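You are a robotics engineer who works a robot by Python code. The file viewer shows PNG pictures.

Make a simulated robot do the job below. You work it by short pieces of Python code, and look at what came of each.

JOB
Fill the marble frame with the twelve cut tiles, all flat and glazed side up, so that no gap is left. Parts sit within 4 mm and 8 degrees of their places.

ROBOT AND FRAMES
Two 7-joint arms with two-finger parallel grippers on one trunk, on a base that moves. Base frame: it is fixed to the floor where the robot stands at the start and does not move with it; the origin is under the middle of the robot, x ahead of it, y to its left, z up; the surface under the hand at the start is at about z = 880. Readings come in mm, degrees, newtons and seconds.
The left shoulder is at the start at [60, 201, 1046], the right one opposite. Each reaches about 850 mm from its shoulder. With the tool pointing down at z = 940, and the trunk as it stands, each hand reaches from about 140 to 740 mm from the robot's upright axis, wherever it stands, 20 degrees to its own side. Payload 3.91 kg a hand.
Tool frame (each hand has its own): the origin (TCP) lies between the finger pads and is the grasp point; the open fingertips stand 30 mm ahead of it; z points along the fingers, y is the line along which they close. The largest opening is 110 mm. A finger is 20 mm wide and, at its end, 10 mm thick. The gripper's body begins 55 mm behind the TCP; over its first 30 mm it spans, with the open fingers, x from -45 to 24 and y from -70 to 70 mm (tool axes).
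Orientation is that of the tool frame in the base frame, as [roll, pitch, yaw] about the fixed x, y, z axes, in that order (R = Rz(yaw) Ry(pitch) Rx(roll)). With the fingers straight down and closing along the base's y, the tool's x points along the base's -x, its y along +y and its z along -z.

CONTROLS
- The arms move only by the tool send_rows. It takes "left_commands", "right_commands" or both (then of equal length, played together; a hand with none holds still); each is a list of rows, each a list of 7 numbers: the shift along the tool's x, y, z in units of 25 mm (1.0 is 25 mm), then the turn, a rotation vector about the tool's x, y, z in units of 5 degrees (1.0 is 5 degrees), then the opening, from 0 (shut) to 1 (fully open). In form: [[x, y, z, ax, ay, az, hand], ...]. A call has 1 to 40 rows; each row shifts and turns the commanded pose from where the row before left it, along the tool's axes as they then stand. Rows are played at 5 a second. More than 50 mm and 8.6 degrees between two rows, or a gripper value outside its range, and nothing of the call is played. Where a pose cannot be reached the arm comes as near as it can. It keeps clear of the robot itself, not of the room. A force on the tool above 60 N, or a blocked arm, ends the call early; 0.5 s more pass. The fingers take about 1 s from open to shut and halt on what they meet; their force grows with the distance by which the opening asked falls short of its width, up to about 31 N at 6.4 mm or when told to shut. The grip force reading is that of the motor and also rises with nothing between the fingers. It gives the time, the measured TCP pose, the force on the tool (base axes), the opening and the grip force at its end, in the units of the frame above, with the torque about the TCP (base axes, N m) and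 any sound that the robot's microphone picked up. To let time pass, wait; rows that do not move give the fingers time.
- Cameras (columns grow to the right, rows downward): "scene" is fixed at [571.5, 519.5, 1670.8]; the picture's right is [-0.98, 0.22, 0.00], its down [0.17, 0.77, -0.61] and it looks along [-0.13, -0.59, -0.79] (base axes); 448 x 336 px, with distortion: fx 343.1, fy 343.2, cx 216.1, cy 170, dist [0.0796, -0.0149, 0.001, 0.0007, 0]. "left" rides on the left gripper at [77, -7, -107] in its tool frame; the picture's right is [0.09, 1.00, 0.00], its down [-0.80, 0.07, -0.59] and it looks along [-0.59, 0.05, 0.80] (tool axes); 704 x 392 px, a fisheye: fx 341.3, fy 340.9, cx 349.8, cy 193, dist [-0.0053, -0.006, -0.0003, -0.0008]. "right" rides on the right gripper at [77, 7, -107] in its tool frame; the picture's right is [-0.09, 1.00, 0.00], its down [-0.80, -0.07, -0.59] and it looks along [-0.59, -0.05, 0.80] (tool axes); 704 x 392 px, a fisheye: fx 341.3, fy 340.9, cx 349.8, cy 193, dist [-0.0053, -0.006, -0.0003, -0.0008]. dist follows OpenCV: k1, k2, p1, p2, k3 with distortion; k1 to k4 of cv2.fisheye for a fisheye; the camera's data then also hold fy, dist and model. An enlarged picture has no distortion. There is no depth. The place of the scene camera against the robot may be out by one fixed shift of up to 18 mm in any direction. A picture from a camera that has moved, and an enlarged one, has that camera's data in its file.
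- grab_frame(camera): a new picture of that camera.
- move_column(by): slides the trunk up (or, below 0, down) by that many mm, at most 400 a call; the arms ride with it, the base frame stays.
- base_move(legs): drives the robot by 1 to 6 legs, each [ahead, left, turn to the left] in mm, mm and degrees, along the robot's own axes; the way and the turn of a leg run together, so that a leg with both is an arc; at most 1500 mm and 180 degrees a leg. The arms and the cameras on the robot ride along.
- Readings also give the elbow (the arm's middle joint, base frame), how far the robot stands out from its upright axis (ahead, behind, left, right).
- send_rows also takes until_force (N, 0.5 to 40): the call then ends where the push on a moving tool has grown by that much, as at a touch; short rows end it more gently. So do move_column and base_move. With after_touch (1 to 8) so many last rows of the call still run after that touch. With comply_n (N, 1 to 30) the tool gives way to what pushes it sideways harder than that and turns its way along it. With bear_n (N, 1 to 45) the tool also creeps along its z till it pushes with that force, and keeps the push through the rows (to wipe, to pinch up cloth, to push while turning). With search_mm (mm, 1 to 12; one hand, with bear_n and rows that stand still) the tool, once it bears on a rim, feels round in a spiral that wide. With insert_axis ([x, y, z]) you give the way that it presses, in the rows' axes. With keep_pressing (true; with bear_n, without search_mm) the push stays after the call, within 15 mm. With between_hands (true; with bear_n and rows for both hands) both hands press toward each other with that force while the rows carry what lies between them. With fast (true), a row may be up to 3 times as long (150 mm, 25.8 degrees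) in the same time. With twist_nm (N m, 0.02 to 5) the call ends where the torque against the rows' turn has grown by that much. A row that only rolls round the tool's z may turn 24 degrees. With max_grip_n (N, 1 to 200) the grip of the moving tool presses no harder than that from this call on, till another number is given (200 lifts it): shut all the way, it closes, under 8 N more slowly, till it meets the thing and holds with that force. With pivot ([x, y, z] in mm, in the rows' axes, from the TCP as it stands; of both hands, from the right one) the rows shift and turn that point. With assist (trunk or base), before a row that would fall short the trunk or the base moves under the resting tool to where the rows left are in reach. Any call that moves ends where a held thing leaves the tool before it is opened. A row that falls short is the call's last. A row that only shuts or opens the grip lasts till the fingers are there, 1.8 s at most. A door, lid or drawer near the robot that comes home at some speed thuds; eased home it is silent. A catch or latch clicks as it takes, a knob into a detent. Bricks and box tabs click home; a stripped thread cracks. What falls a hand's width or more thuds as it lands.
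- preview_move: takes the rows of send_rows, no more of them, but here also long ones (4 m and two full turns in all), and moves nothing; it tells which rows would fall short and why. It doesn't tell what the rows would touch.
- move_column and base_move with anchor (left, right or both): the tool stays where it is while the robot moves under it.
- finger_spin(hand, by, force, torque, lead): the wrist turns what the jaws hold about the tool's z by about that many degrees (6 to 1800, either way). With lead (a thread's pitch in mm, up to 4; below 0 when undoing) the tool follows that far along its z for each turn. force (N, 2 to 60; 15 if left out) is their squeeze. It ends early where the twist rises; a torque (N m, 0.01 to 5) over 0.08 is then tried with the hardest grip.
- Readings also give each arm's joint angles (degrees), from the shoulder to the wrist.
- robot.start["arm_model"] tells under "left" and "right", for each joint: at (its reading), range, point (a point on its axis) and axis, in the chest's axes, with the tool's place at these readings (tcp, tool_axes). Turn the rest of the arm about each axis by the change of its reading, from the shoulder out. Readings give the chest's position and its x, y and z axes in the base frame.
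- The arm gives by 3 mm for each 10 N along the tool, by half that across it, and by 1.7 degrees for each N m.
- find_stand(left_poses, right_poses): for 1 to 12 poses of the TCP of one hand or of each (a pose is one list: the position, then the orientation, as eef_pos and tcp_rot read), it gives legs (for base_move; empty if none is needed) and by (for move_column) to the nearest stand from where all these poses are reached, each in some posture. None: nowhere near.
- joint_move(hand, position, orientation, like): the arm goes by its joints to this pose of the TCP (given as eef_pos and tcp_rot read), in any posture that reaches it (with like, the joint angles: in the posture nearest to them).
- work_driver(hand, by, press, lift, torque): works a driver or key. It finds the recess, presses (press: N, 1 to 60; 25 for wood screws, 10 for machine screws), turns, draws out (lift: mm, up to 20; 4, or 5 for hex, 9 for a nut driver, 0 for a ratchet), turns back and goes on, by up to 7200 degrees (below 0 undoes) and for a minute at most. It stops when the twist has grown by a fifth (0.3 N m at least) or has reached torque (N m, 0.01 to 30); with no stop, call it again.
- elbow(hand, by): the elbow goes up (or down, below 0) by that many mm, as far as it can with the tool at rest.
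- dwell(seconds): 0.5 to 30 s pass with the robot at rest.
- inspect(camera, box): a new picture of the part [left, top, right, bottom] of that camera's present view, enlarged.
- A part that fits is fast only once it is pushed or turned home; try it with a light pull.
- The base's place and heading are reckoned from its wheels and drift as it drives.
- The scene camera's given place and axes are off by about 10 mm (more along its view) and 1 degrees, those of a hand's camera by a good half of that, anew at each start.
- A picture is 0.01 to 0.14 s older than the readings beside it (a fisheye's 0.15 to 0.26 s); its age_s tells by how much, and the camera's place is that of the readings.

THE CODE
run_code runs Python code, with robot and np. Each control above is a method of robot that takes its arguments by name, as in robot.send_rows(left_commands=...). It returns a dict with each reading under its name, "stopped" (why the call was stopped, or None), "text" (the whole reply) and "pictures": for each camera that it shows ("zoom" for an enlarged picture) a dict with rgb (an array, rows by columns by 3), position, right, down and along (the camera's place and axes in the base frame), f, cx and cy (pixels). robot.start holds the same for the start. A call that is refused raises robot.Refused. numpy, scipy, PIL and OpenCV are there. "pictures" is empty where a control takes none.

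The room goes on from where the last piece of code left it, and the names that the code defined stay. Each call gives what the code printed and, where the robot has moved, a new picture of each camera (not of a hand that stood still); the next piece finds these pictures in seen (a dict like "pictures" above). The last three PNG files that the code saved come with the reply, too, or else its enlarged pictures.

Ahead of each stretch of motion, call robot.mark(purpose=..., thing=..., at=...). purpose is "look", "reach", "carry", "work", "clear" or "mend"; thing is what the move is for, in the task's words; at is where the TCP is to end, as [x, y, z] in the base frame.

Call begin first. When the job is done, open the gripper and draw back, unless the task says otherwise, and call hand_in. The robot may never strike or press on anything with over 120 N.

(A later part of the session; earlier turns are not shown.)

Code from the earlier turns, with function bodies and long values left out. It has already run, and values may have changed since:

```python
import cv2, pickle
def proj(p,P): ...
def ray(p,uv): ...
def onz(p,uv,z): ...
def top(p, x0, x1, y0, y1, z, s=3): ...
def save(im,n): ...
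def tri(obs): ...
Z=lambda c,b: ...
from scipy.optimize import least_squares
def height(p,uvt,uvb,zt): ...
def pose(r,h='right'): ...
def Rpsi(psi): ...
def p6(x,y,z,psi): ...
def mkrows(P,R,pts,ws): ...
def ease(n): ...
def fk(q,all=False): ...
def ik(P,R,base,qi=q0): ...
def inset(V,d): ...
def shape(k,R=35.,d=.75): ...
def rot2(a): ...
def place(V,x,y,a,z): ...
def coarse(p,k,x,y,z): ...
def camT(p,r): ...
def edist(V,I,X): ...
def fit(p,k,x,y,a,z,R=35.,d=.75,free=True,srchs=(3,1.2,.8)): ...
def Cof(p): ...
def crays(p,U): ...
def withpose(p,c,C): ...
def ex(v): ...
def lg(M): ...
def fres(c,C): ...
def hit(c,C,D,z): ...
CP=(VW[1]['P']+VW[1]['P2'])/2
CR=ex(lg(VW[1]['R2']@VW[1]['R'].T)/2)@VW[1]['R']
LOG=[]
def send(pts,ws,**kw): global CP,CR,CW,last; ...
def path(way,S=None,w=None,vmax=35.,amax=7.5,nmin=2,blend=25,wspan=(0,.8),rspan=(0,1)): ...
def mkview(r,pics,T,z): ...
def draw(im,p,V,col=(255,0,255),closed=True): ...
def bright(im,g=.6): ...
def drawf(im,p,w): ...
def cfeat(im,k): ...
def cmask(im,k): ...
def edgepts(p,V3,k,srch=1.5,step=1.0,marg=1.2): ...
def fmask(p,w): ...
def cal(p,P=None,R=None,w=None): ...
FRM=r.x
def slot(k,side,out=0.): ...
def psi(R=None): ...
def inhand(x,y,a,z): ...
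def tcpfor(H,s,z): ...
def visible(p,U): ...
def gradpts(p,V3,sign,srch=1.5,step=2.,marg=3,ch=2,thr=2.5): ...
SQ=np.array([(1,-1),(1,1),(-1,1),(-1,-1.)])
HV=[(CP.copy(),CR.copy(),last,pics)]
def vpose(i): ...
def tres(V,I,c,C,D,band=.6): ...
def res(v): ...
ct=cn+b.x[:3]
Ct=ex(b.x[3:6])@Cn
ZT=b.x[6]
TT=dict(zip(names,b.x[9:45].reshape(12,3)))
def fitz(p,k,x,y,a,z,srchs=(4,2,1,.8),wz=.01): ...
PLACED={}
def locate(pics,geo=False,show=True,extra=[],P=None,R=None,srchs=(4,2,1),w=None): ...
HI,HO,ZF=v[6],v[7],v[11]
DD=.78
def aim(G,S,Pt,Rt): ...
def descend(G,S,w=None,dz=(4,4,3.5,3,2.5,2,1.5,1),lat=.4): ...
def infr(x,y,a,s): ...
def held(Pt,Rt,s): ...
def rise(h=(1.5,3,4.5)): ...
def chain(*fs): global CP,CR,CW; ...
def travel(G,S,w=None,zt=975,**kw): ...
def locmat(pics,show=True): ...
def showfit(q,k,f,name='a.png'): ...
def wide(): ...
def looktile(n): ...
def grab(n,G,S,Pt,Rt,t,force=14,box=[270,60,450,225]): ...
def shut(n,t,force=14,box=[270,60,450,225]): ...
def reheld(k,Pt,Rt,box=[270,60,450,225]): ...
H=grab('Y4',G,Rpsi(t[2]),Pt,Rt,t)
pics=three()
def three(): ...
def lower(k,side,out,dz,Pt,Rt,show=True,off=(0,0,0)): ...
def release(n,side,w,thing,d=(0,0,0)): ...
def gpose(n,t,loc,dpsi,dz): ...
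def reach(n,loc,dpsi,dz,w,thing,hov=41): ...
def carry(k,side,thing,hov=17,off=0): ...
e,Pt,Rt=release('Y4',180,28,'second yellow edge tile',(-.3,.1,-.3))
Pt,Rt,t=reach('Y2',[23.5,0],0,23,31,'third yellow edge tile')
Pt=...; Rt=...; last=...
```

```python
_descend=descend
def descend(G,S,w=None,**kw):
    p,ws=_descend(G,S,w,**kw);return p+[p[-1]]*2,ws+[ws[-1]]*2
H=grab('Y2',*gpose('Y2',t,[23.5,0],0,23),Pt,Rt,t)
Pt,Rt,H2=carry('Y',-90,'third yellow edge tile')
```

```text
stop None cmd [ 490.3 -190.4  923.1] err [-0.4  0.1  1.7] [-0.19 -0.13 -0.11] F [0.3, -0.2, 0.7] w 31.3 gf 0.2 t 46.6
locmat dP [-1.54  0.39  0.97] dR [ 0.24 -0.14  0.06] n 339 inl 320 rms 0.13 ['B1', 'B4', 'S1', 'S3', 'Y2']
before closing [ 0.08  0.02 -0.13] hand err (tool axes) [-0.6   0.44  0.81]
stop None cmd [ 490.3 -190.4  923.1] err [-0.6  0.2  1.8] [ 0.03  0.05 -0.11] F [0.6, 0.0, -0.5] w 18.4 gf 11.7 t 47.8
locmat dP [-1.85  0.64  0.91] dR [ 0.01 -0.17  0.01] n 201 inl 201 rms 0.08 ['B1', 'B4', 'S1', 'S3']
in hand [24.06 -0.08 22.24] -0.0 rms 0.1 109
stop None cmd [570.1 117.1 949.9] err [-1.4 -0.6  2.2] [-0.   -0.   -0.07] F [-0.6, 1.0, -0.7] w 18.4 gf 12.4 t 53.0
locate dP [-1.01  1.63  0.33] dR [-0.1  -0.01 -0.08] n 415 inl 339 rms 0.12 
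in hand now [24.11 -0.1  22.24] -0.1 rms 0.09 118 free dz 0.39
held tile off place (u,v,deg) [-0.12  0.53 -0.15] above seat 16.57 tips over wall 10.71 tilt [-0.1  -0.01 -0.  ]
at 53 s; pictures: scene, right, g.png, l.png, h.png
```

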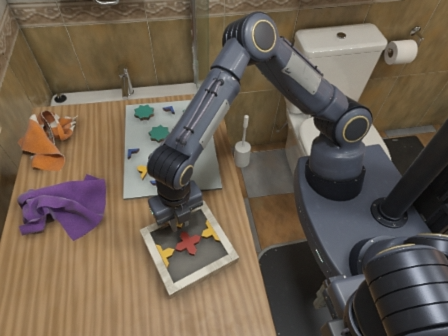

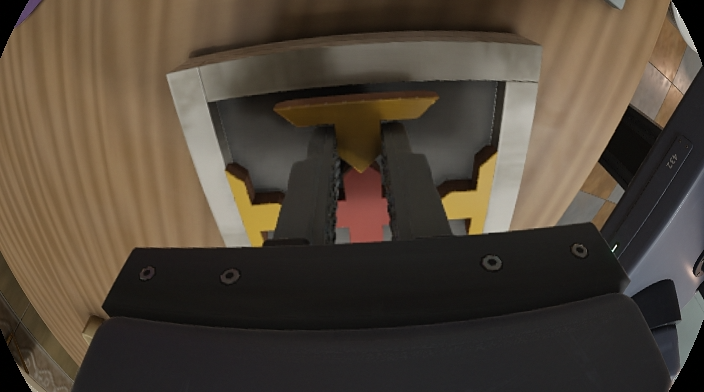

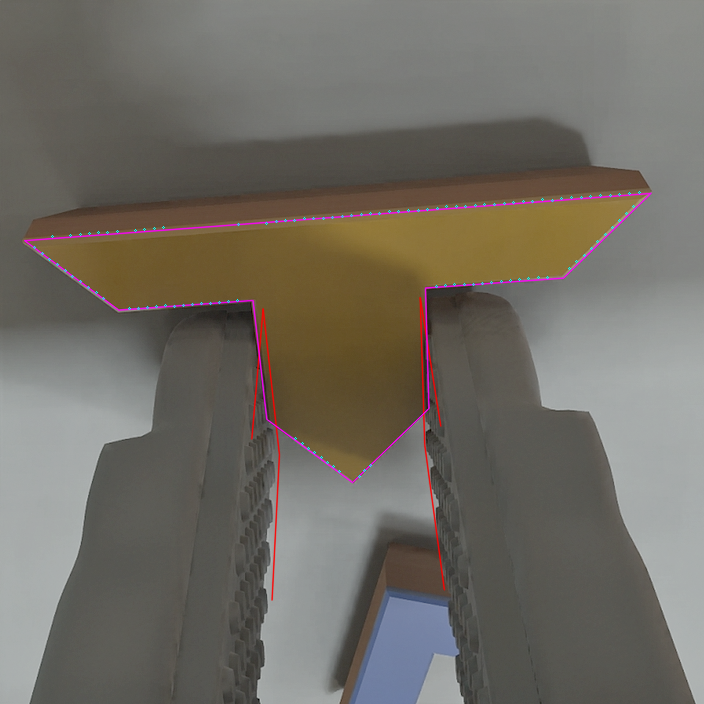

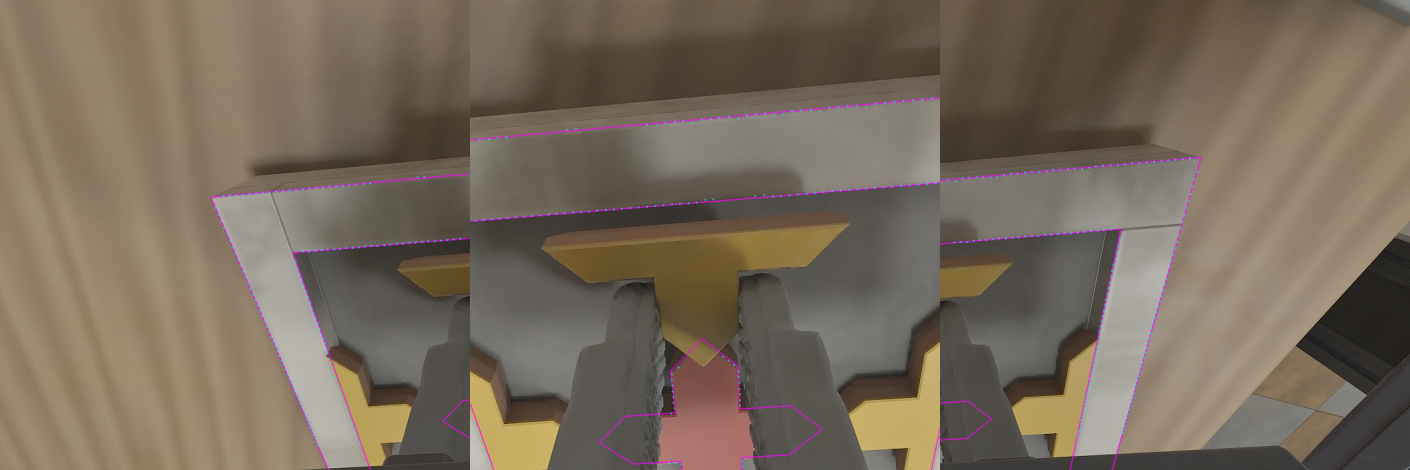

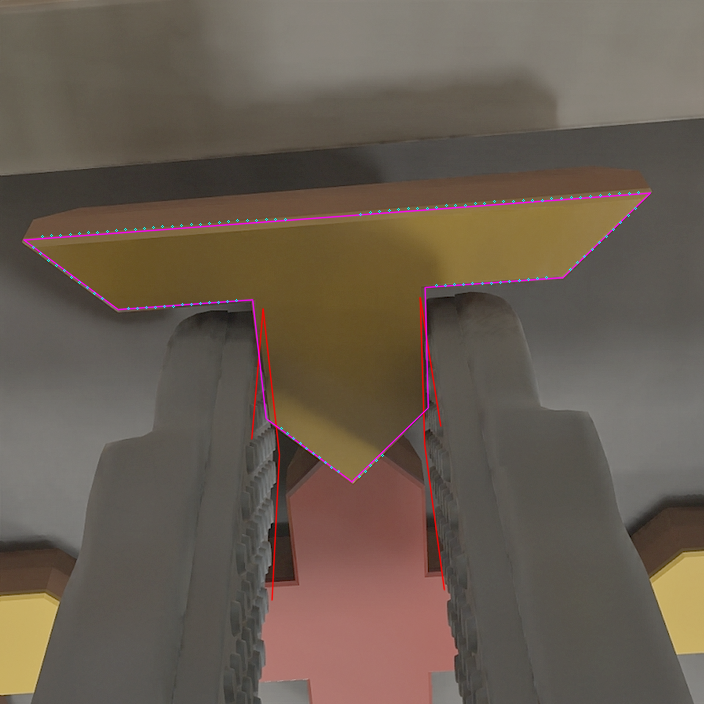

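```python
_gradpts=gradpts;HOLD='Y'
def occl(p):
    m=np.zeros(p['rgb'].shape[:2],np.uint8);Vs=[place(shape(k,35,-1.2),*slot(k,s),ZF+.5) for k,s in PLACED.values()]
    for V in Vs:
        if ((V-p['position'])@p['along']).min()>10: cv2.fillPoly(m,[np.clip(proj(p,V),-2e4,2e4).round().astype(np.int32)],1)
    return (m>0)|heldmask(p)
def heldmask(p):
    m=np.zeros(p['rgb'].shape[:2],np.uint8)
    if HOLD:
        R=Cof(p)@Ct.T;P=p['position']-R@ct;O=P+R@H[0]
        for dz in np.arange(1,-12,-1.5): cv2.fillPoly(m,[proj(p,place(shape(HOLD,35,-.3),O[0],O[1],psi(R)+H[1],O[2]+dz)).round().astype(np.int32)],1)
    return m>0
def gradpts(p,V3,sign,srch=1.5,**kw):
    I,U=_gradpts(p,V3,sign,srch,**kw)
    if len(I): ok=~occl(p)[U[:,1].round().astype(int),U[:,0].round().astype(int)];I,U=I[ok],U[ok]
    return I,U
PP={}
def survey(pics,Pt,Rt,mn=45):
    c=Pt+Rt@ct;C=Rt@Ct
    for n,(k,side) in PLACED.items():
        s=slot(k,side);par=s.copy()
        for sr in (2,1):
            Is=[];Ds=[]
            for p in pics:
                q=cal(p,Pt,Rt);I,U=edgepts(q,place(shape(k,35,DD),*par,ZF),k,sr)
                if len(I):
                    ok=visible(q,U)&~heldmask(q)[U[:,1].round().astype(int),U[:,0].round().astype(int)];Is+=list(I[ok]);Ds+=list(crays(p,U[ok]))
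            if len(Is)<mn or len(set(Is))<3: break
            r=least_squares(lambda v:tres(place(shape(k,35,DD),*v,ZF),np.array(Is),c,C,np.array(Ds))[0],par,loss='soft_l1',f_scale=.1);par=r.x
        else:
            e=infr(*par,s);PP.setdefault(n,[]).append(e);print('  ',n,side,e,'n',len(Is),'edges',len(set(Is)),'rms',r.fun.std().round(2))
def lower(k,side,out,dz,Pt,Rt,show=True,off=(0,0,0)):
    s=slot(k,side,out);s[:2]+=rot2(FRM[2])@off[:2];s[2]+=off[2]
    G,S=tcpfor(H,s,ZF+dz)
    send(*descend(*aim(G,S,Pt,Rt)))
    pics=three();Pt,Rt,v=locate(pics,show=show);survey(pics,Pt,Rt);held(Pt,Rt,slot(k,side));return Pt,Rt
def release(n,side,w,thing,d=(0,0,0)):
    global HOLD
    k=n[0];robot.mark(purpose='clear',thing=thing,at=list(CP+[0,0,30]))
    G=CP+np.r_[rot2(FRM[2])@d[:2],d[2]]
    if np.any(d): send([(G,CR)]*3,[0,0,w])
    else: send([(G,CR)],[w])
    HOLD=None;PLACED[n]=(k,side)
    pics=three();Pt,Rt,v=locate(pics,show=False);q=cal(pics[1],Pt,Rt)
    f=fitz(q,k,*slot(k,side),ZF,wz=100);f2=fitz(q,k,*f[0],srchs=(1,1));e=infr(*f[0][:3],slot(k,side))
    print('released',n,e,'rms',round(f[1],2),len(f[2]),'free dz',round(f2[0][3]-ZF,2));showfit(q,k,f,'r.png')
    return e,Pt,Rt
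def carry(k,side,thing,hov=17,off=0):
    global HOLD
    HOLD=k;s=slot(k,side);s[2]+=off
    G,S=tcpfor(H,s,ZF);robot.mark(purpose='carry',thing=thing,at=list(G))
    send(*travel(G+[.8,-1.1,hov-.8],S))
    pics=three();Pt,Rt,v=locate(pics);survey(pics,Pt,Rt);H2=reheld(k,Pt,Rt);held(Pt,Rt,s);return Pt,Rt,H2
pics=three();Pt,Rt,v=locate(pics,show=False);survey(pics,Pt,Rt);held(Pt,Rt,slot('Y',-90))
Pt,Rt=lower('Y',-90,.4,.5,Pt,Rt)
```

```text
locate dP [-0.96  1.52  0.39] dR [ 0.07  0.04 -0.09] n 360 inl 336 rms 0.1 
   Y1 0 [0.7  0.43 0.63] n 127 edges 5 rms 0.06
   Y4 180 [-0.23  0.24 -0.2 ] n 127 edges 7 rms 0.08
held tile off place (u,v,deg) [-0.11  0.48 -0.16] above seat 16.56 tips over wall 10.78 tilt [0.07 0.04 0.  ]
stop None cmd [570.3 116.3 933.8] err [-1.4 -0.3  3.2] [ 0.04  0.14 -0.22] F [0.5, 0.0, 0.2] w 18.4 gf 12.1 t 55.0
locate dP [-1.14  1.25  0.36] dR [ 0.14 -0.11 -0.14] n 281 inl 254 rms 0.12 
   Y1 0 [0.71 0.59 0.64] n 84 edges 4 rms 0.08
   Y4 180 [-0.3   0.29 -0.05] n 73 edges 5 rms 0.09
held tile off place (u,v,deg) [-0.31 -0.57 -0.2 ] above seat 0.42 tips over wall -5.34 tilt [ 0.12 -0.01 -0.  ]
at 55 s; pictures: scene, right, l.png
```

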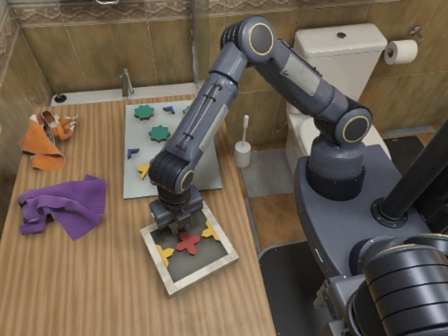

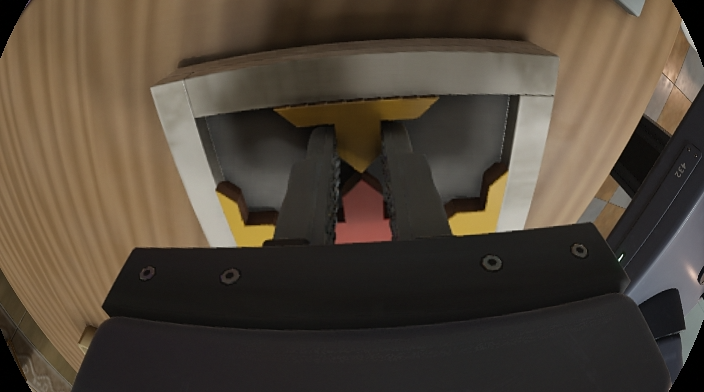

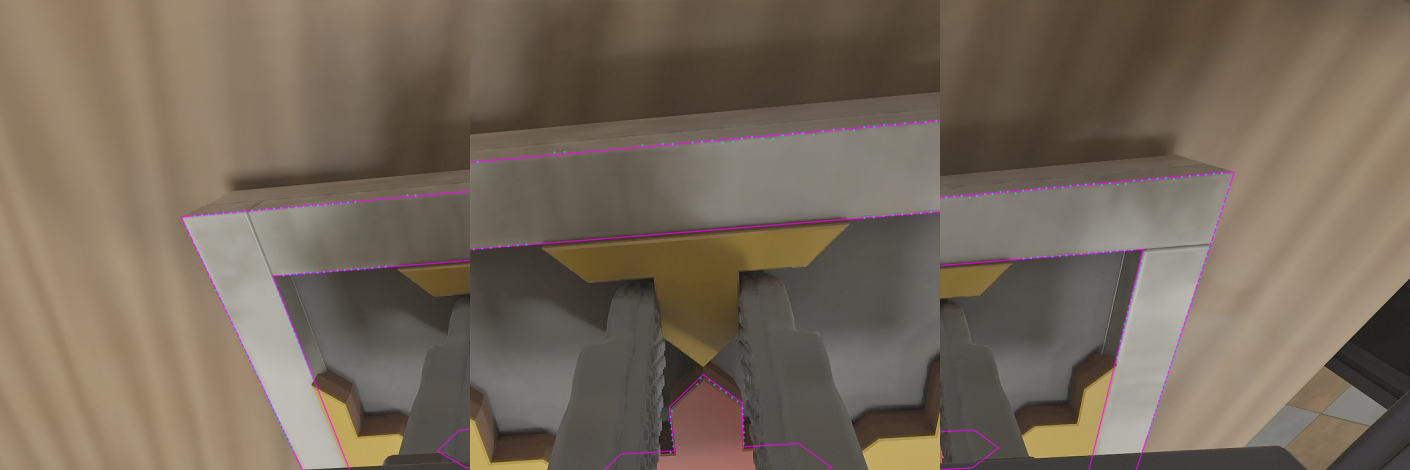

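```python
FV=[]
def addview(pics,Pt,Rt,w,placed,hold):
    global PLACED,HOLD
    sv=(PLACED,HOLD);PLACED,HOLD=placed,hold;obs=[]
    try:
      for p in pics:
        q=cal(p,Pt,Rt,w)
        L=[('I',)+gradpts(q,place(SQ*HI,*FRM),1,1),('O',)+gradpts(q,place(SQ*HO,*FRM),-1,1),('C',)+edgepts(q,place(shape('C',35,DD),*FRM[:3],ZF),'C',1.5)]
        L+=[(n,)+edgepts(q,place(shape(k,35,DD),*slot(k,s),ZF),k,1.5) for n,(k,s) in placed.items()]
        for n,I,U in L:
            if len(I):
                ok=visible(q,U)&~heldmask(q)[U[:,1].round().astype(int),U[:,0].round().astype(int)]
                if ok.any(): obs.append((n,I[ok],crays(p,U[ok])))
    finally: PLACED,HOLD=sv
    FV.append(dict(P=Pt,R=Rt,obs=obs))
def fbundle(views):
    nm=list(PLACED);m=4+3*len(nm)
    def f(v):
        pl={'I':place(SQ*v[0],*FRM),'O':place(SQ*v[1],*FRM),'C':place(shape('C',35,v[3]),*FRM[:3],v[2])}
        for i,n in enumerate(nm): pl[n]=place(shape(n[0],35,v[3]),*(slot(*PLACED[n])+v[4+3*i:7+3*i]),v[2])
        o=[v[4:m]*.02]
        for j,w in enumerate(views):
            u=v[m+6*j:m+6*j+6];R=ex(u[3:])@w['R'];c=w['P']+u[:3]+R@ct;o.append(u*[.02,.02,.02,.5,.5,.5])
            for n,I,D in w['obs']:
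                e,L=tres(pl[n],I,c,R@Ct,D,.6*(n not in 'IO'));o.append(e*160/L)
        return np.concatenate(o)
    r=least_squares(f,np.r_[HI,HO,ZF,DD,np.zeros(m-4+6*len(views))],loss='soft_l1',f_scale=.12)
    print('HI,HO,ZF,d',r.x[:4].round(2),'rms',r.fun.std().round(3))
    for i,n in enumerate(nm): s=slot(*PLACED[n]);print('  ',n,PLACED[n],infr(*(s+r.x[4+3*i:7+3*i]),s))
    print(r.x[m:].reshape(-1,6).round(2));return r.x
sv=(PLACED,HOLD);PLACED,HOLD={},None
Pa,Ra,_=locate(HV[0][3],show=False,P=HV[0][0],R=pose(HV[0][2])[1],w=18.3);PLACED,HOLD=sv
addview(HV[0][3],Pa,Ra,18.3,{},None)
addview(pics,*locate(pics,show=False,P=LOG[-2][0],R=LOG[-2][3])[:2],18.4,dict(PLACED),'Y')
pics=three();addview(pics,Pt,Rt,18.4,dict(PLACED),'Y')
xb=fbundle(FV)
```

```text
locate dP [-1.35  1.12  0.97] dR [-0.01 -0.24 -0.09] n 480 inl 457 rms 0.1 
locate dP [-0.96  1.52  0.39] dR [ 0.07  0.04 -0.09] n 360 inl 336 rms 0.1 
HI,HO,ZF,d [ 70.62  88.9  912.85   0.77] rms 0.131
   Y1 ('Y', 0) [ 0.47 -0.68  0.64]
   Y4 ('Y', 180) [-0.04 -0.84 -0.1 ]
[[ 0.14  0.06  0.93 -0.02  0.15  0.03]
 [ 0.31 -0.79  0.9   0.08  0.09  0.01]
 [ 0.4  -0.73  0.84  0.06  0.16  0.03]]
at 55 s; pictures: 152_zoom.png, 153_zoom.png, 154_zoom.png
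```

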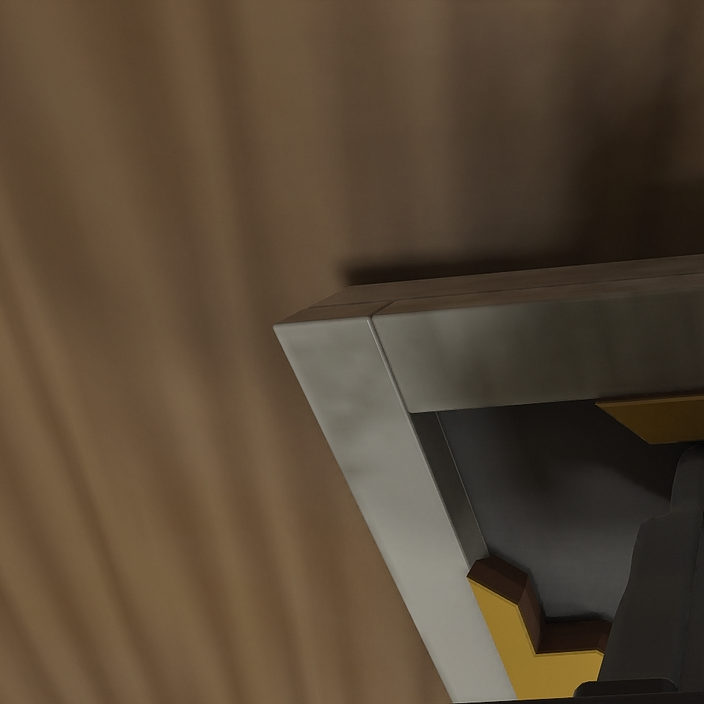

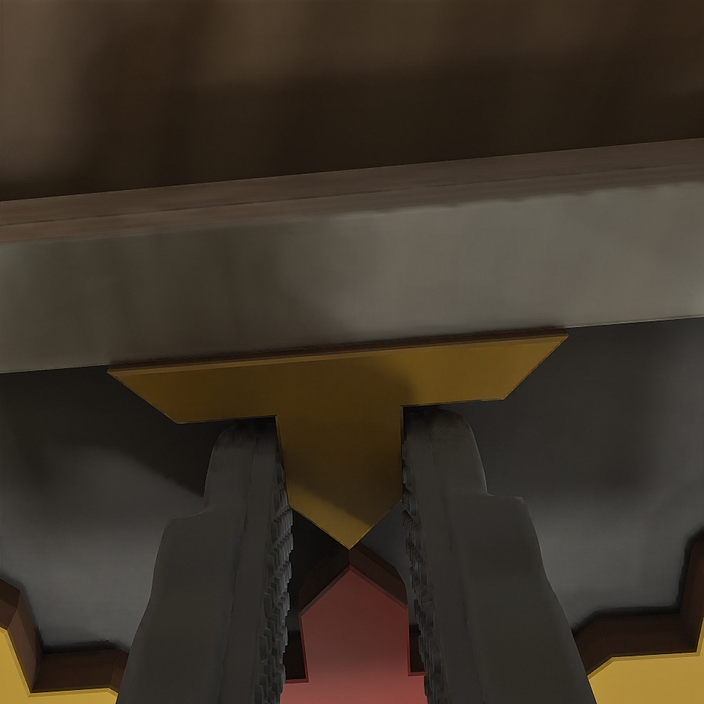

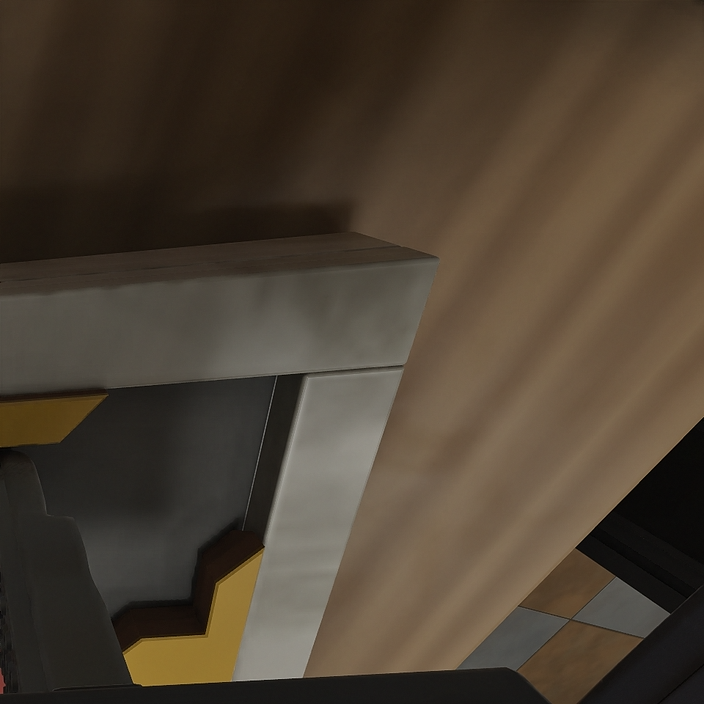

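```python
HI,HO,ZF,DD=70.62,88.9,912.8,.77
Pt,Rt,v=locate(pics,show=False);held(Pt,Rt,slot('Y',-90))
e,Pt,Rt=release('Y2',-90,28,'third yellow edge tile')
assert np.abs(e[:2]).max()<1.8
Pt,Rt,t=reach('Y3',[23.5,0],0,23,31,'fourth yellow edge tile')
```

```text
locate dP [-0.87  0.52  1.18] dR [ 0.13 -0.06 -0.13] n 284 inl 265 rms 0.11 
held tile off place (u,v,deg) [-0.27 -1.35 -0.2 ] above seat -0.12 tips over wall -4.53 tilt [0.1  0.04 0.  ]
stop None cmd [570.3 116.3 933.8] err [ 0.7 -0.4  0.6] [ 0.01  0.23 -0.22] F [0.2, -0.2, -0.6] w 28.2 gf 0.0 t 55.8
locate dP [-0.04 -0.11  1.36] dR [ 0.17 -0.08 -0.17] n 338 inl 311 rms 0.14 
released Y2 [ 0.04 -1.22 -0.12] rms 0.1 120 free dz -1.22
stop None cmd [650.9 -97.4 941.9] err [-1.6 -2.2  1.5] [-0.1  -0.17  0.08] F [0.4, -0.5, 0.4] w 31.6 gf 0.1 t 62.9
locmat dP [-1.46 -0.3   3.83] dR [-0.17  0.04 -0.07] n 446 inl 444 rms 0.1 ['B2', 'B3', 'B4', 'S2', 'S3', 'S4', 'Y3']
Y3 [629.68 -85.13 328.25 901.93] was [629.65 -85.07 328.32] rms 0.04 160 free z 901.43
at 63 s; pictures: scene, right, r.png, a.png
```

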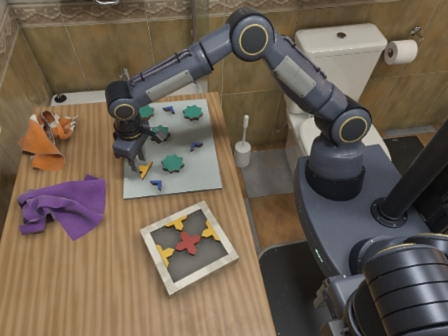

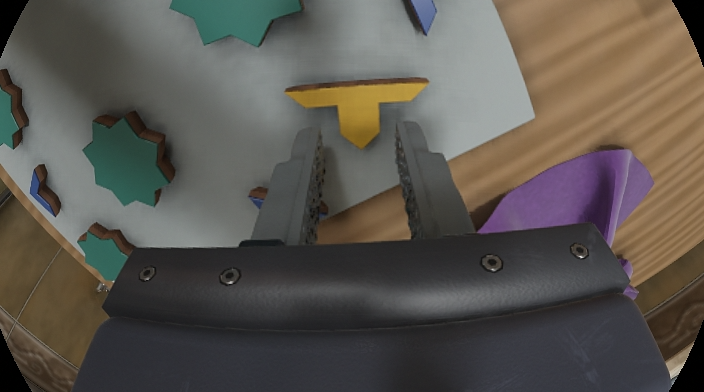

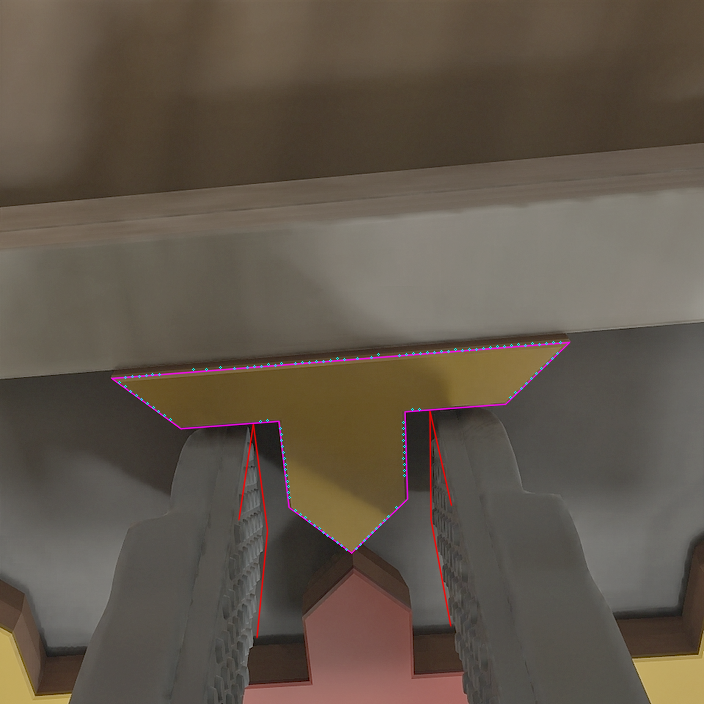

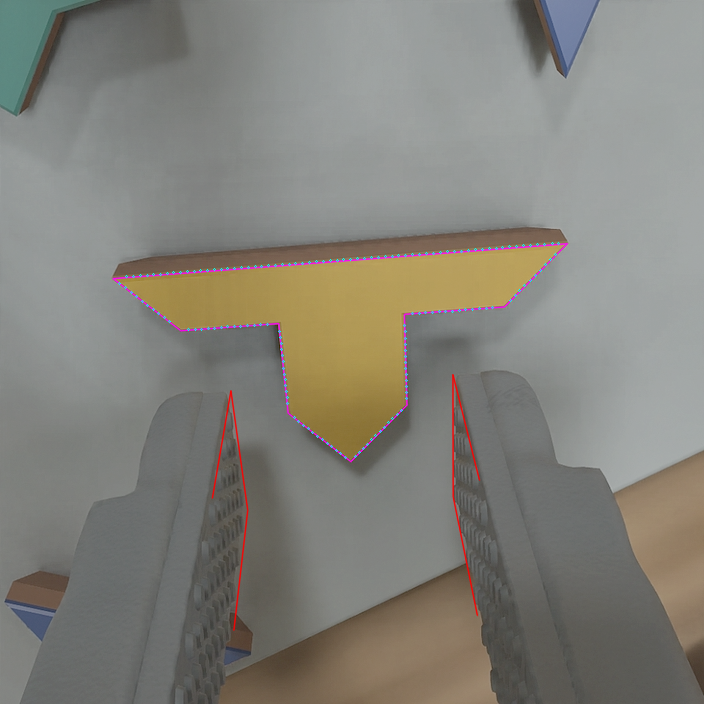

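```python
_travel=travel
def travel(G,S,w=None,**kw):
    p,ws=_travel(G,S,w,**kw);return p+[p[-1]],ws+[ws[-1]]
Pt=Pt-[0,0,.8]
H=grab('Y3',*gpose('Y3',t,[23.5,0],0,23),Pt,Rt,t)
Pt,Rt,H2=carry('Y',90,'fourth yellow edge tile')
```

```text
stop None cmd [651.1 -97.2 921.9] err [-0.5 -0.5  2.1] [0.07 0.25 0.16] F [-0.5, 0.1, 0.2] w 31.6 gf 0.0 t 65.0
locmat dP [-1.59 -0.46  1.46] dR [-0.03  0.01  0.  ] n 415 inl 415 rms 0.11 ['B3', 'S2', 'S3', 'Y3']
before closing [-0.01 -0.01  0.03] hand err (tool axes) [ 0.02 -0.21  1.57]
Traceback (most recent call last):
  File "code40", line 6, in <module>
    H=grab('Y3',*gpose('Y3',t,[23.5,0],0,23),Pt,Rt,t)
  File "code32", line 8, in grab
    if np.abs(f[0][:2]-t[:2]).max()>1.5 or np.abs(Pt-G).max()>1.5: showfit(q,k,f);raise RuntimeError('off')
                                                                                  ^^^^^^^^^^^^^^^^^^^^^^^^^
RuntimeError: off
at 65 s; pictures: scene, right, a.png
```

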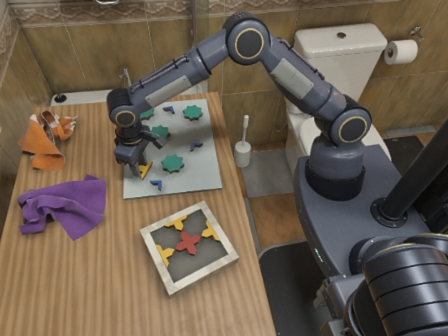

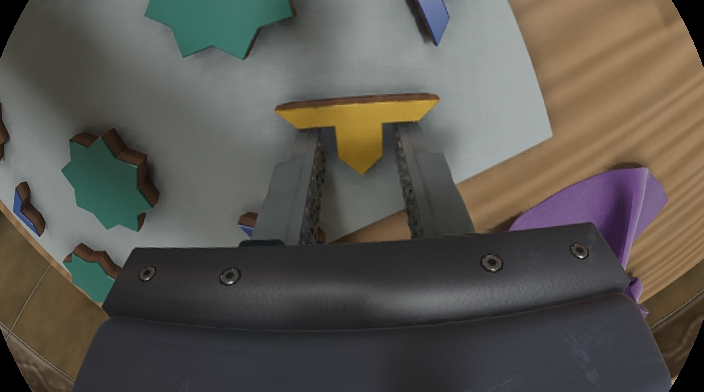

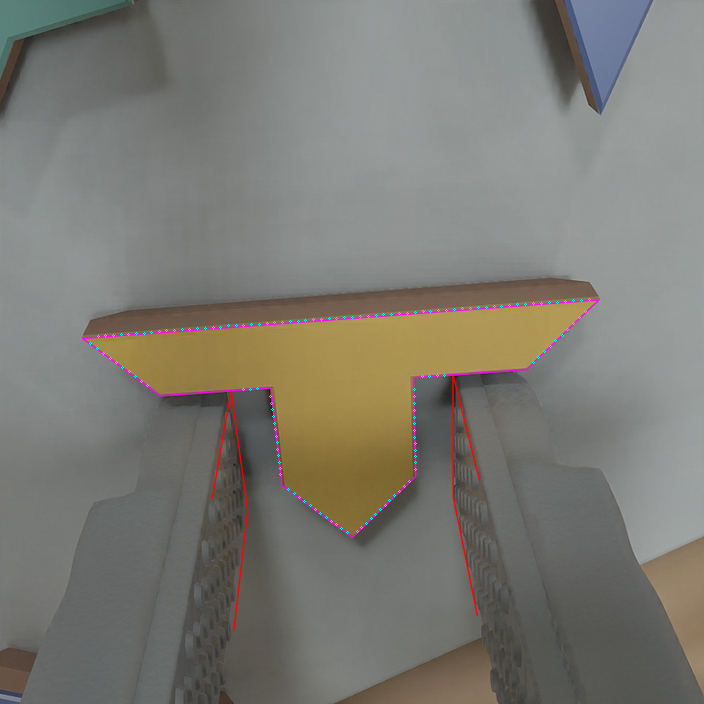

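```python
H=shut('Y3',t)
Pt,Rt,H2=carry('Y',90,'fourth yellow edge tile')
pics=three();addview(pics,Pt,Rt,last['right_width'],dict(PLACED),'Y');xb=fbundle(FV)
```

```text
stop None cmd [651.1 -97.2 921.9] err [-1.6 -2.   2.5] [-0.14 -0.09  0.26] F [-0.4, -1.2, 1.4] w 18.5 gf 11.6 t 66.4
locmat dP [-2.18 -0.68  2.42] dR [ 0.06 -0.06 -0.1 ] n 302 inl 302 rms 0.1 ['B3', 'B4', 'S2', 'S3']
in hand [22.8  -0.11 22.43] -0.21 rms 0.04 116
stop None cmd [544.4 206.7 951.4] err [-1.7 -0.4  2.3] [-0.22  0.04  0.13] F [-0.1, -0.3, -0.4] w 18.5 gf 12.1 t 70.9
locate dP [-0.73  0.28  1.68] dR [-0.1   0.07 -0.28] n 392 inl 390 rms 0.05 
   Y1 0 [ 0.52 -0.02  0.56] n 132 edges 7 rms 0.08
   Y4 180 [-0.11 -0.25  0.26] n 137 edges 5 rms 0.26
in hand now [22.77 -0.22 22.43] -0.09 rms 0.06 94 free dz -0.13
held tile off place (u,v,deg) [-0.18 -0.91 -0.15] above seat 17.78 tips over wall 13.61 tilt [-0.32  0.11 -0.  ]
HI,HO,ZF,d [ 70.47  88.74 912.46   0.76] rms 0.129
   Y1 ('Y', 0) [ 0.55 -0.33  0.58]
   Y4 ('Y', 180) [-0.15 -0.52  0.07]
   Y2 ('Y', -90) [0. 0. 0.]
[[ 0.09  0.04  0.66 -0.02  0.1   0.02]
 [ 0.24 -0.6   0.64  0.12  0.09  0.01]
 [ 0.3  -0.53  0.6   0.06  0.13  0.02]
 [ 0.08 -0.2  -0.27 -0.02  0.01 -0.01]]
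at 71 s; pictures: scene, right, g.png, l.png, h.png
```

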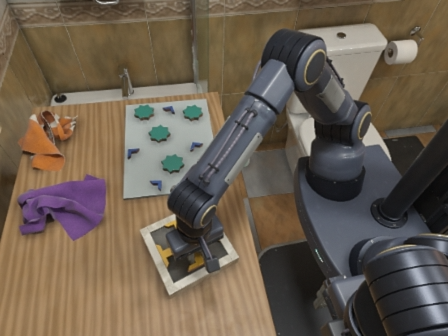

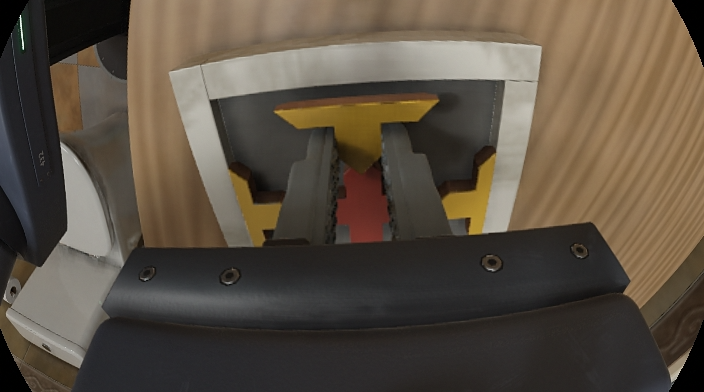

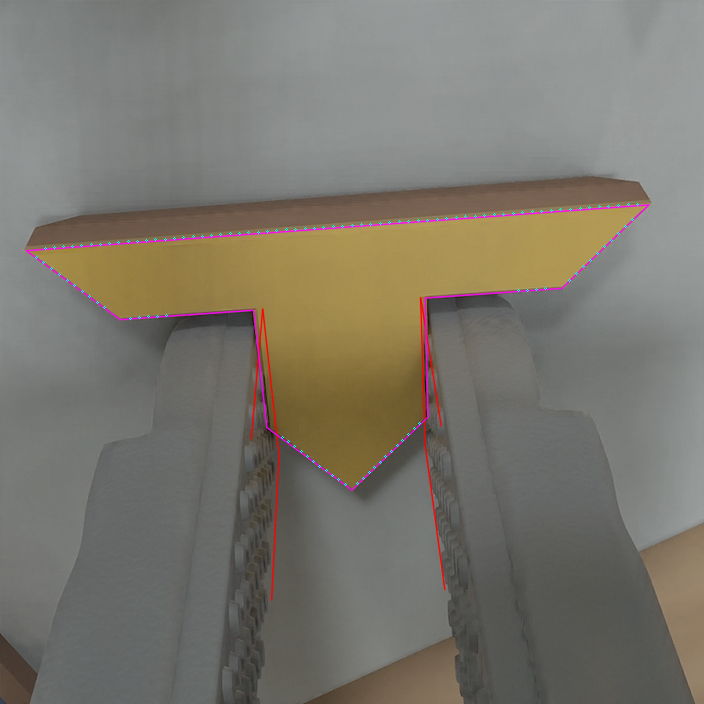

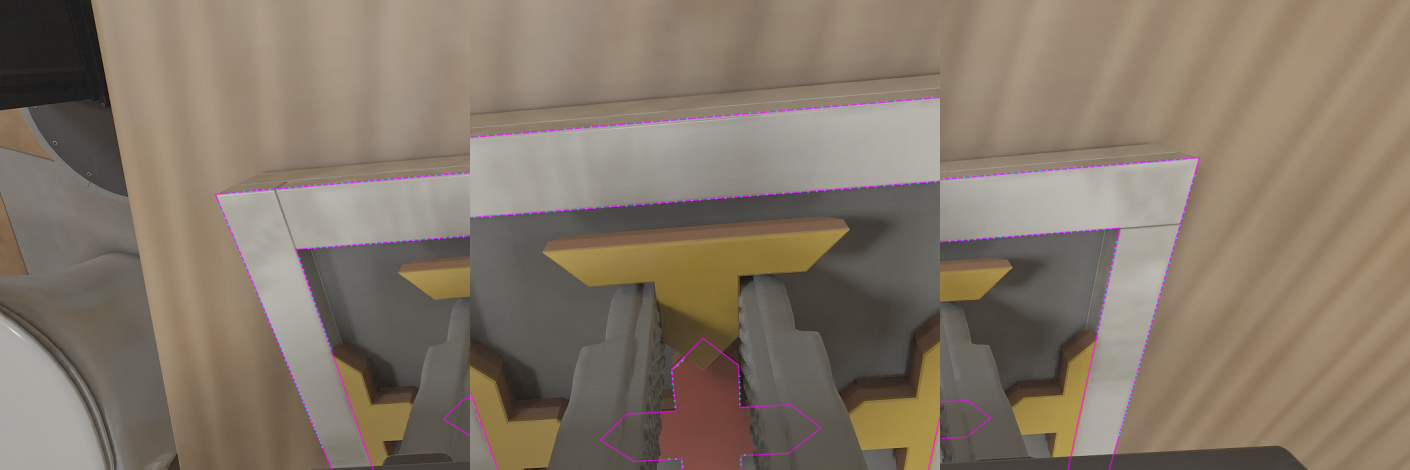

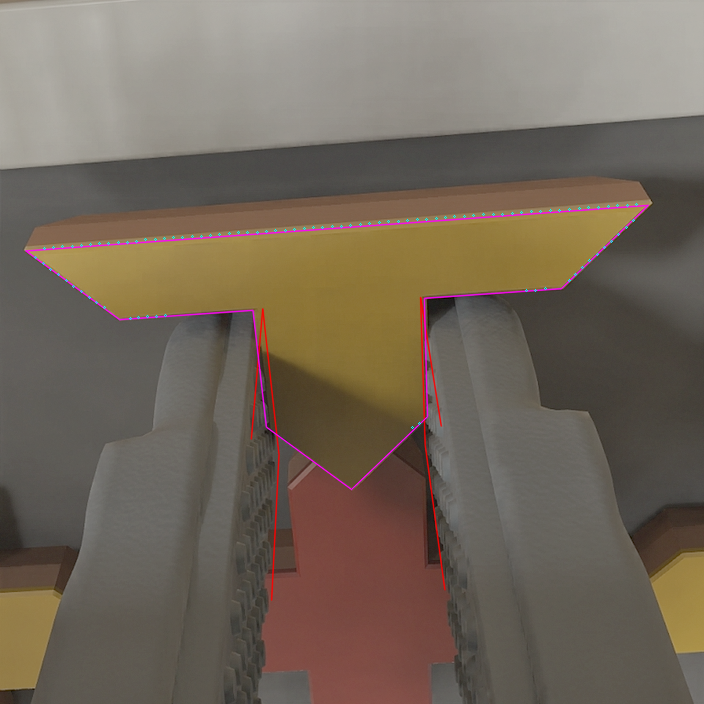

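```python
HI,HO,ZF=70.5,88.77,912.5
Pt,Rt,v=locate(pics,show=False)
Pt,Rt=lower('Y',90,.6,.5,Pt,Rt,show=False)
```

```text
locate dP [-0.66  0.1   1.47] dR [-0.08  0.08 -0.28] n 392 inl 392 rms 0.05 
stop None cmd [544.1 208.2 934. ] err [-1.1 -0.5  1.2] [-0.24  0.25 -0.03] F [0.1, -0.8, 0.1] w 18.5 gf 11.8 t 72.7
locate dP [-0.55  0.37  1.39] dR [-0.   -0.01 -0.21] n 310 inl 302 rms 0.05 
   Y1 0 [ 0.49 -0.15  0.45] n 76 edges 4 rms 0.15
   Y4 180 [ 0.04 -0.46  0.58] n 80 edges 4 rms 0.22
held tile off place (u,v,deg) [ 0.18  0.86 -0.08] above seat 0.46 tips over wall -4.15 tilt [0.07 0.11 0.  ]
at 73 s; pictures: scene, right, 184_zoom.png, 185_zoom.png, 186_zoom.png
```

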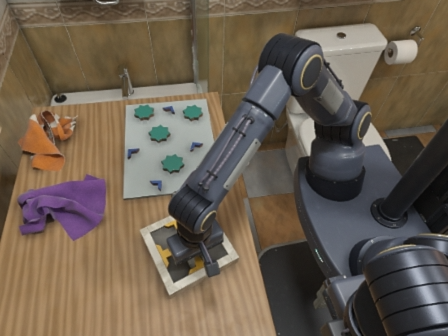

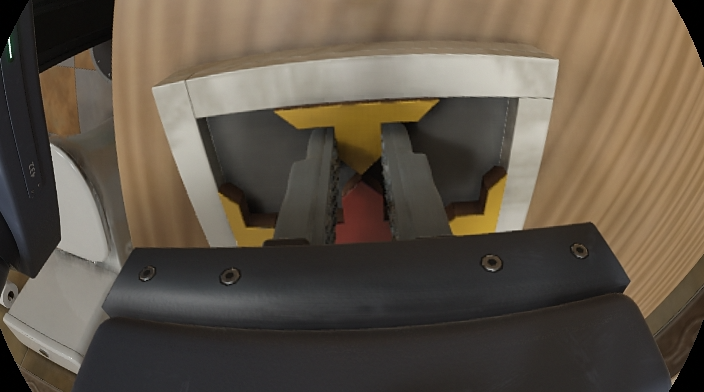

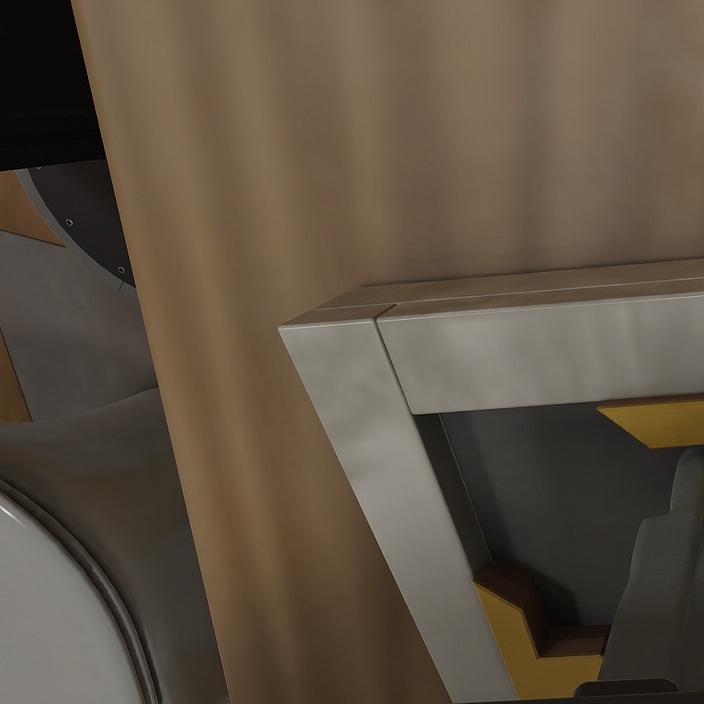

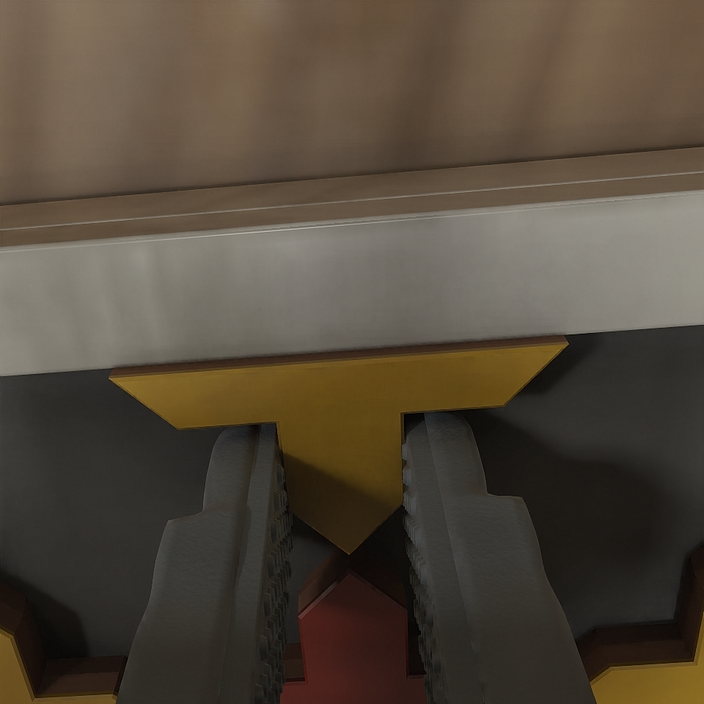

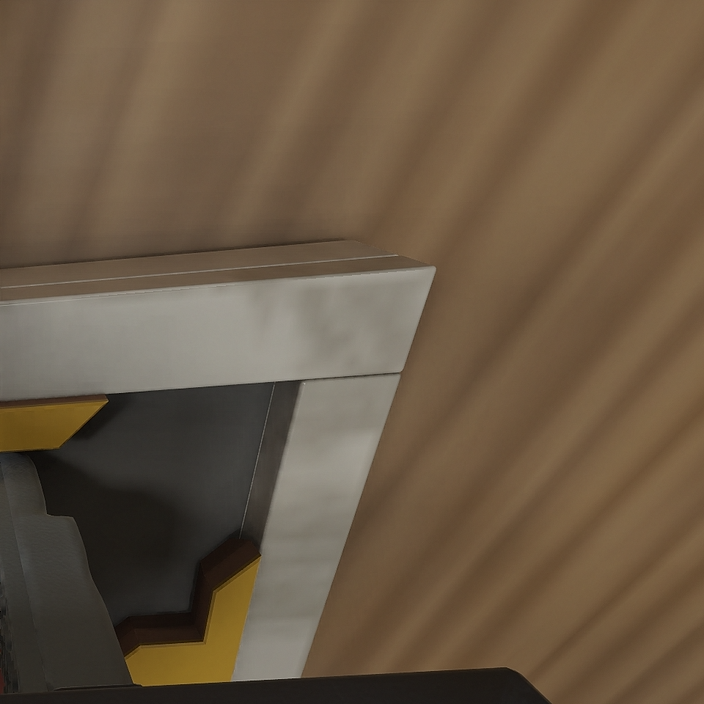

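```python
e,Pt,Rt=release('Y3',90,28,'fourth yellow edge tile')
assert np.abs(e[:2]).max()<1.6
BL=[22.5,5.13]
Pt,Rt,t=reach('B3',BL,0,25.5,21,'first blue corner tile',hov=40)
```

```text
stop None cmd [544.1 208.2 934. ] err [-1.4 -0.2  1.5] [-0.26  0.34 -0.03] F [0.5, -0.4, -0.1] w 28.1 gf 0.0 t 73.5
locate dP [-0.41  0.89  1.43] dR [-0.06 -0.04 -0.18] n 375 inl 364 rms 0.05 
released Y3 [ 0.41  0.97 -0.01] rms 0.08 136 free dz -0.16
stop None cmd [619.7 -41.2 940.9] err [-2.9 -2.1  2.8] [-0.18  0.13  0.01] F [0.0, -0.1, 0.2] w 22.2 gf 0.0 t 77.4
locmat dP [-2.37 -0.49  3.27] dR [-0.19  0.01 -0.05] n 380 inl 377 rms 0.09 ['B3', 'B4', 'S2', 'S3', 'S4']
B3 [595.49 -42.5  350.45 901.93] was [595.48 -42.54 350.59] rms 0.05 106 free z 902.34
at 77 s; pictures: scene, right, r.png, a.png
```

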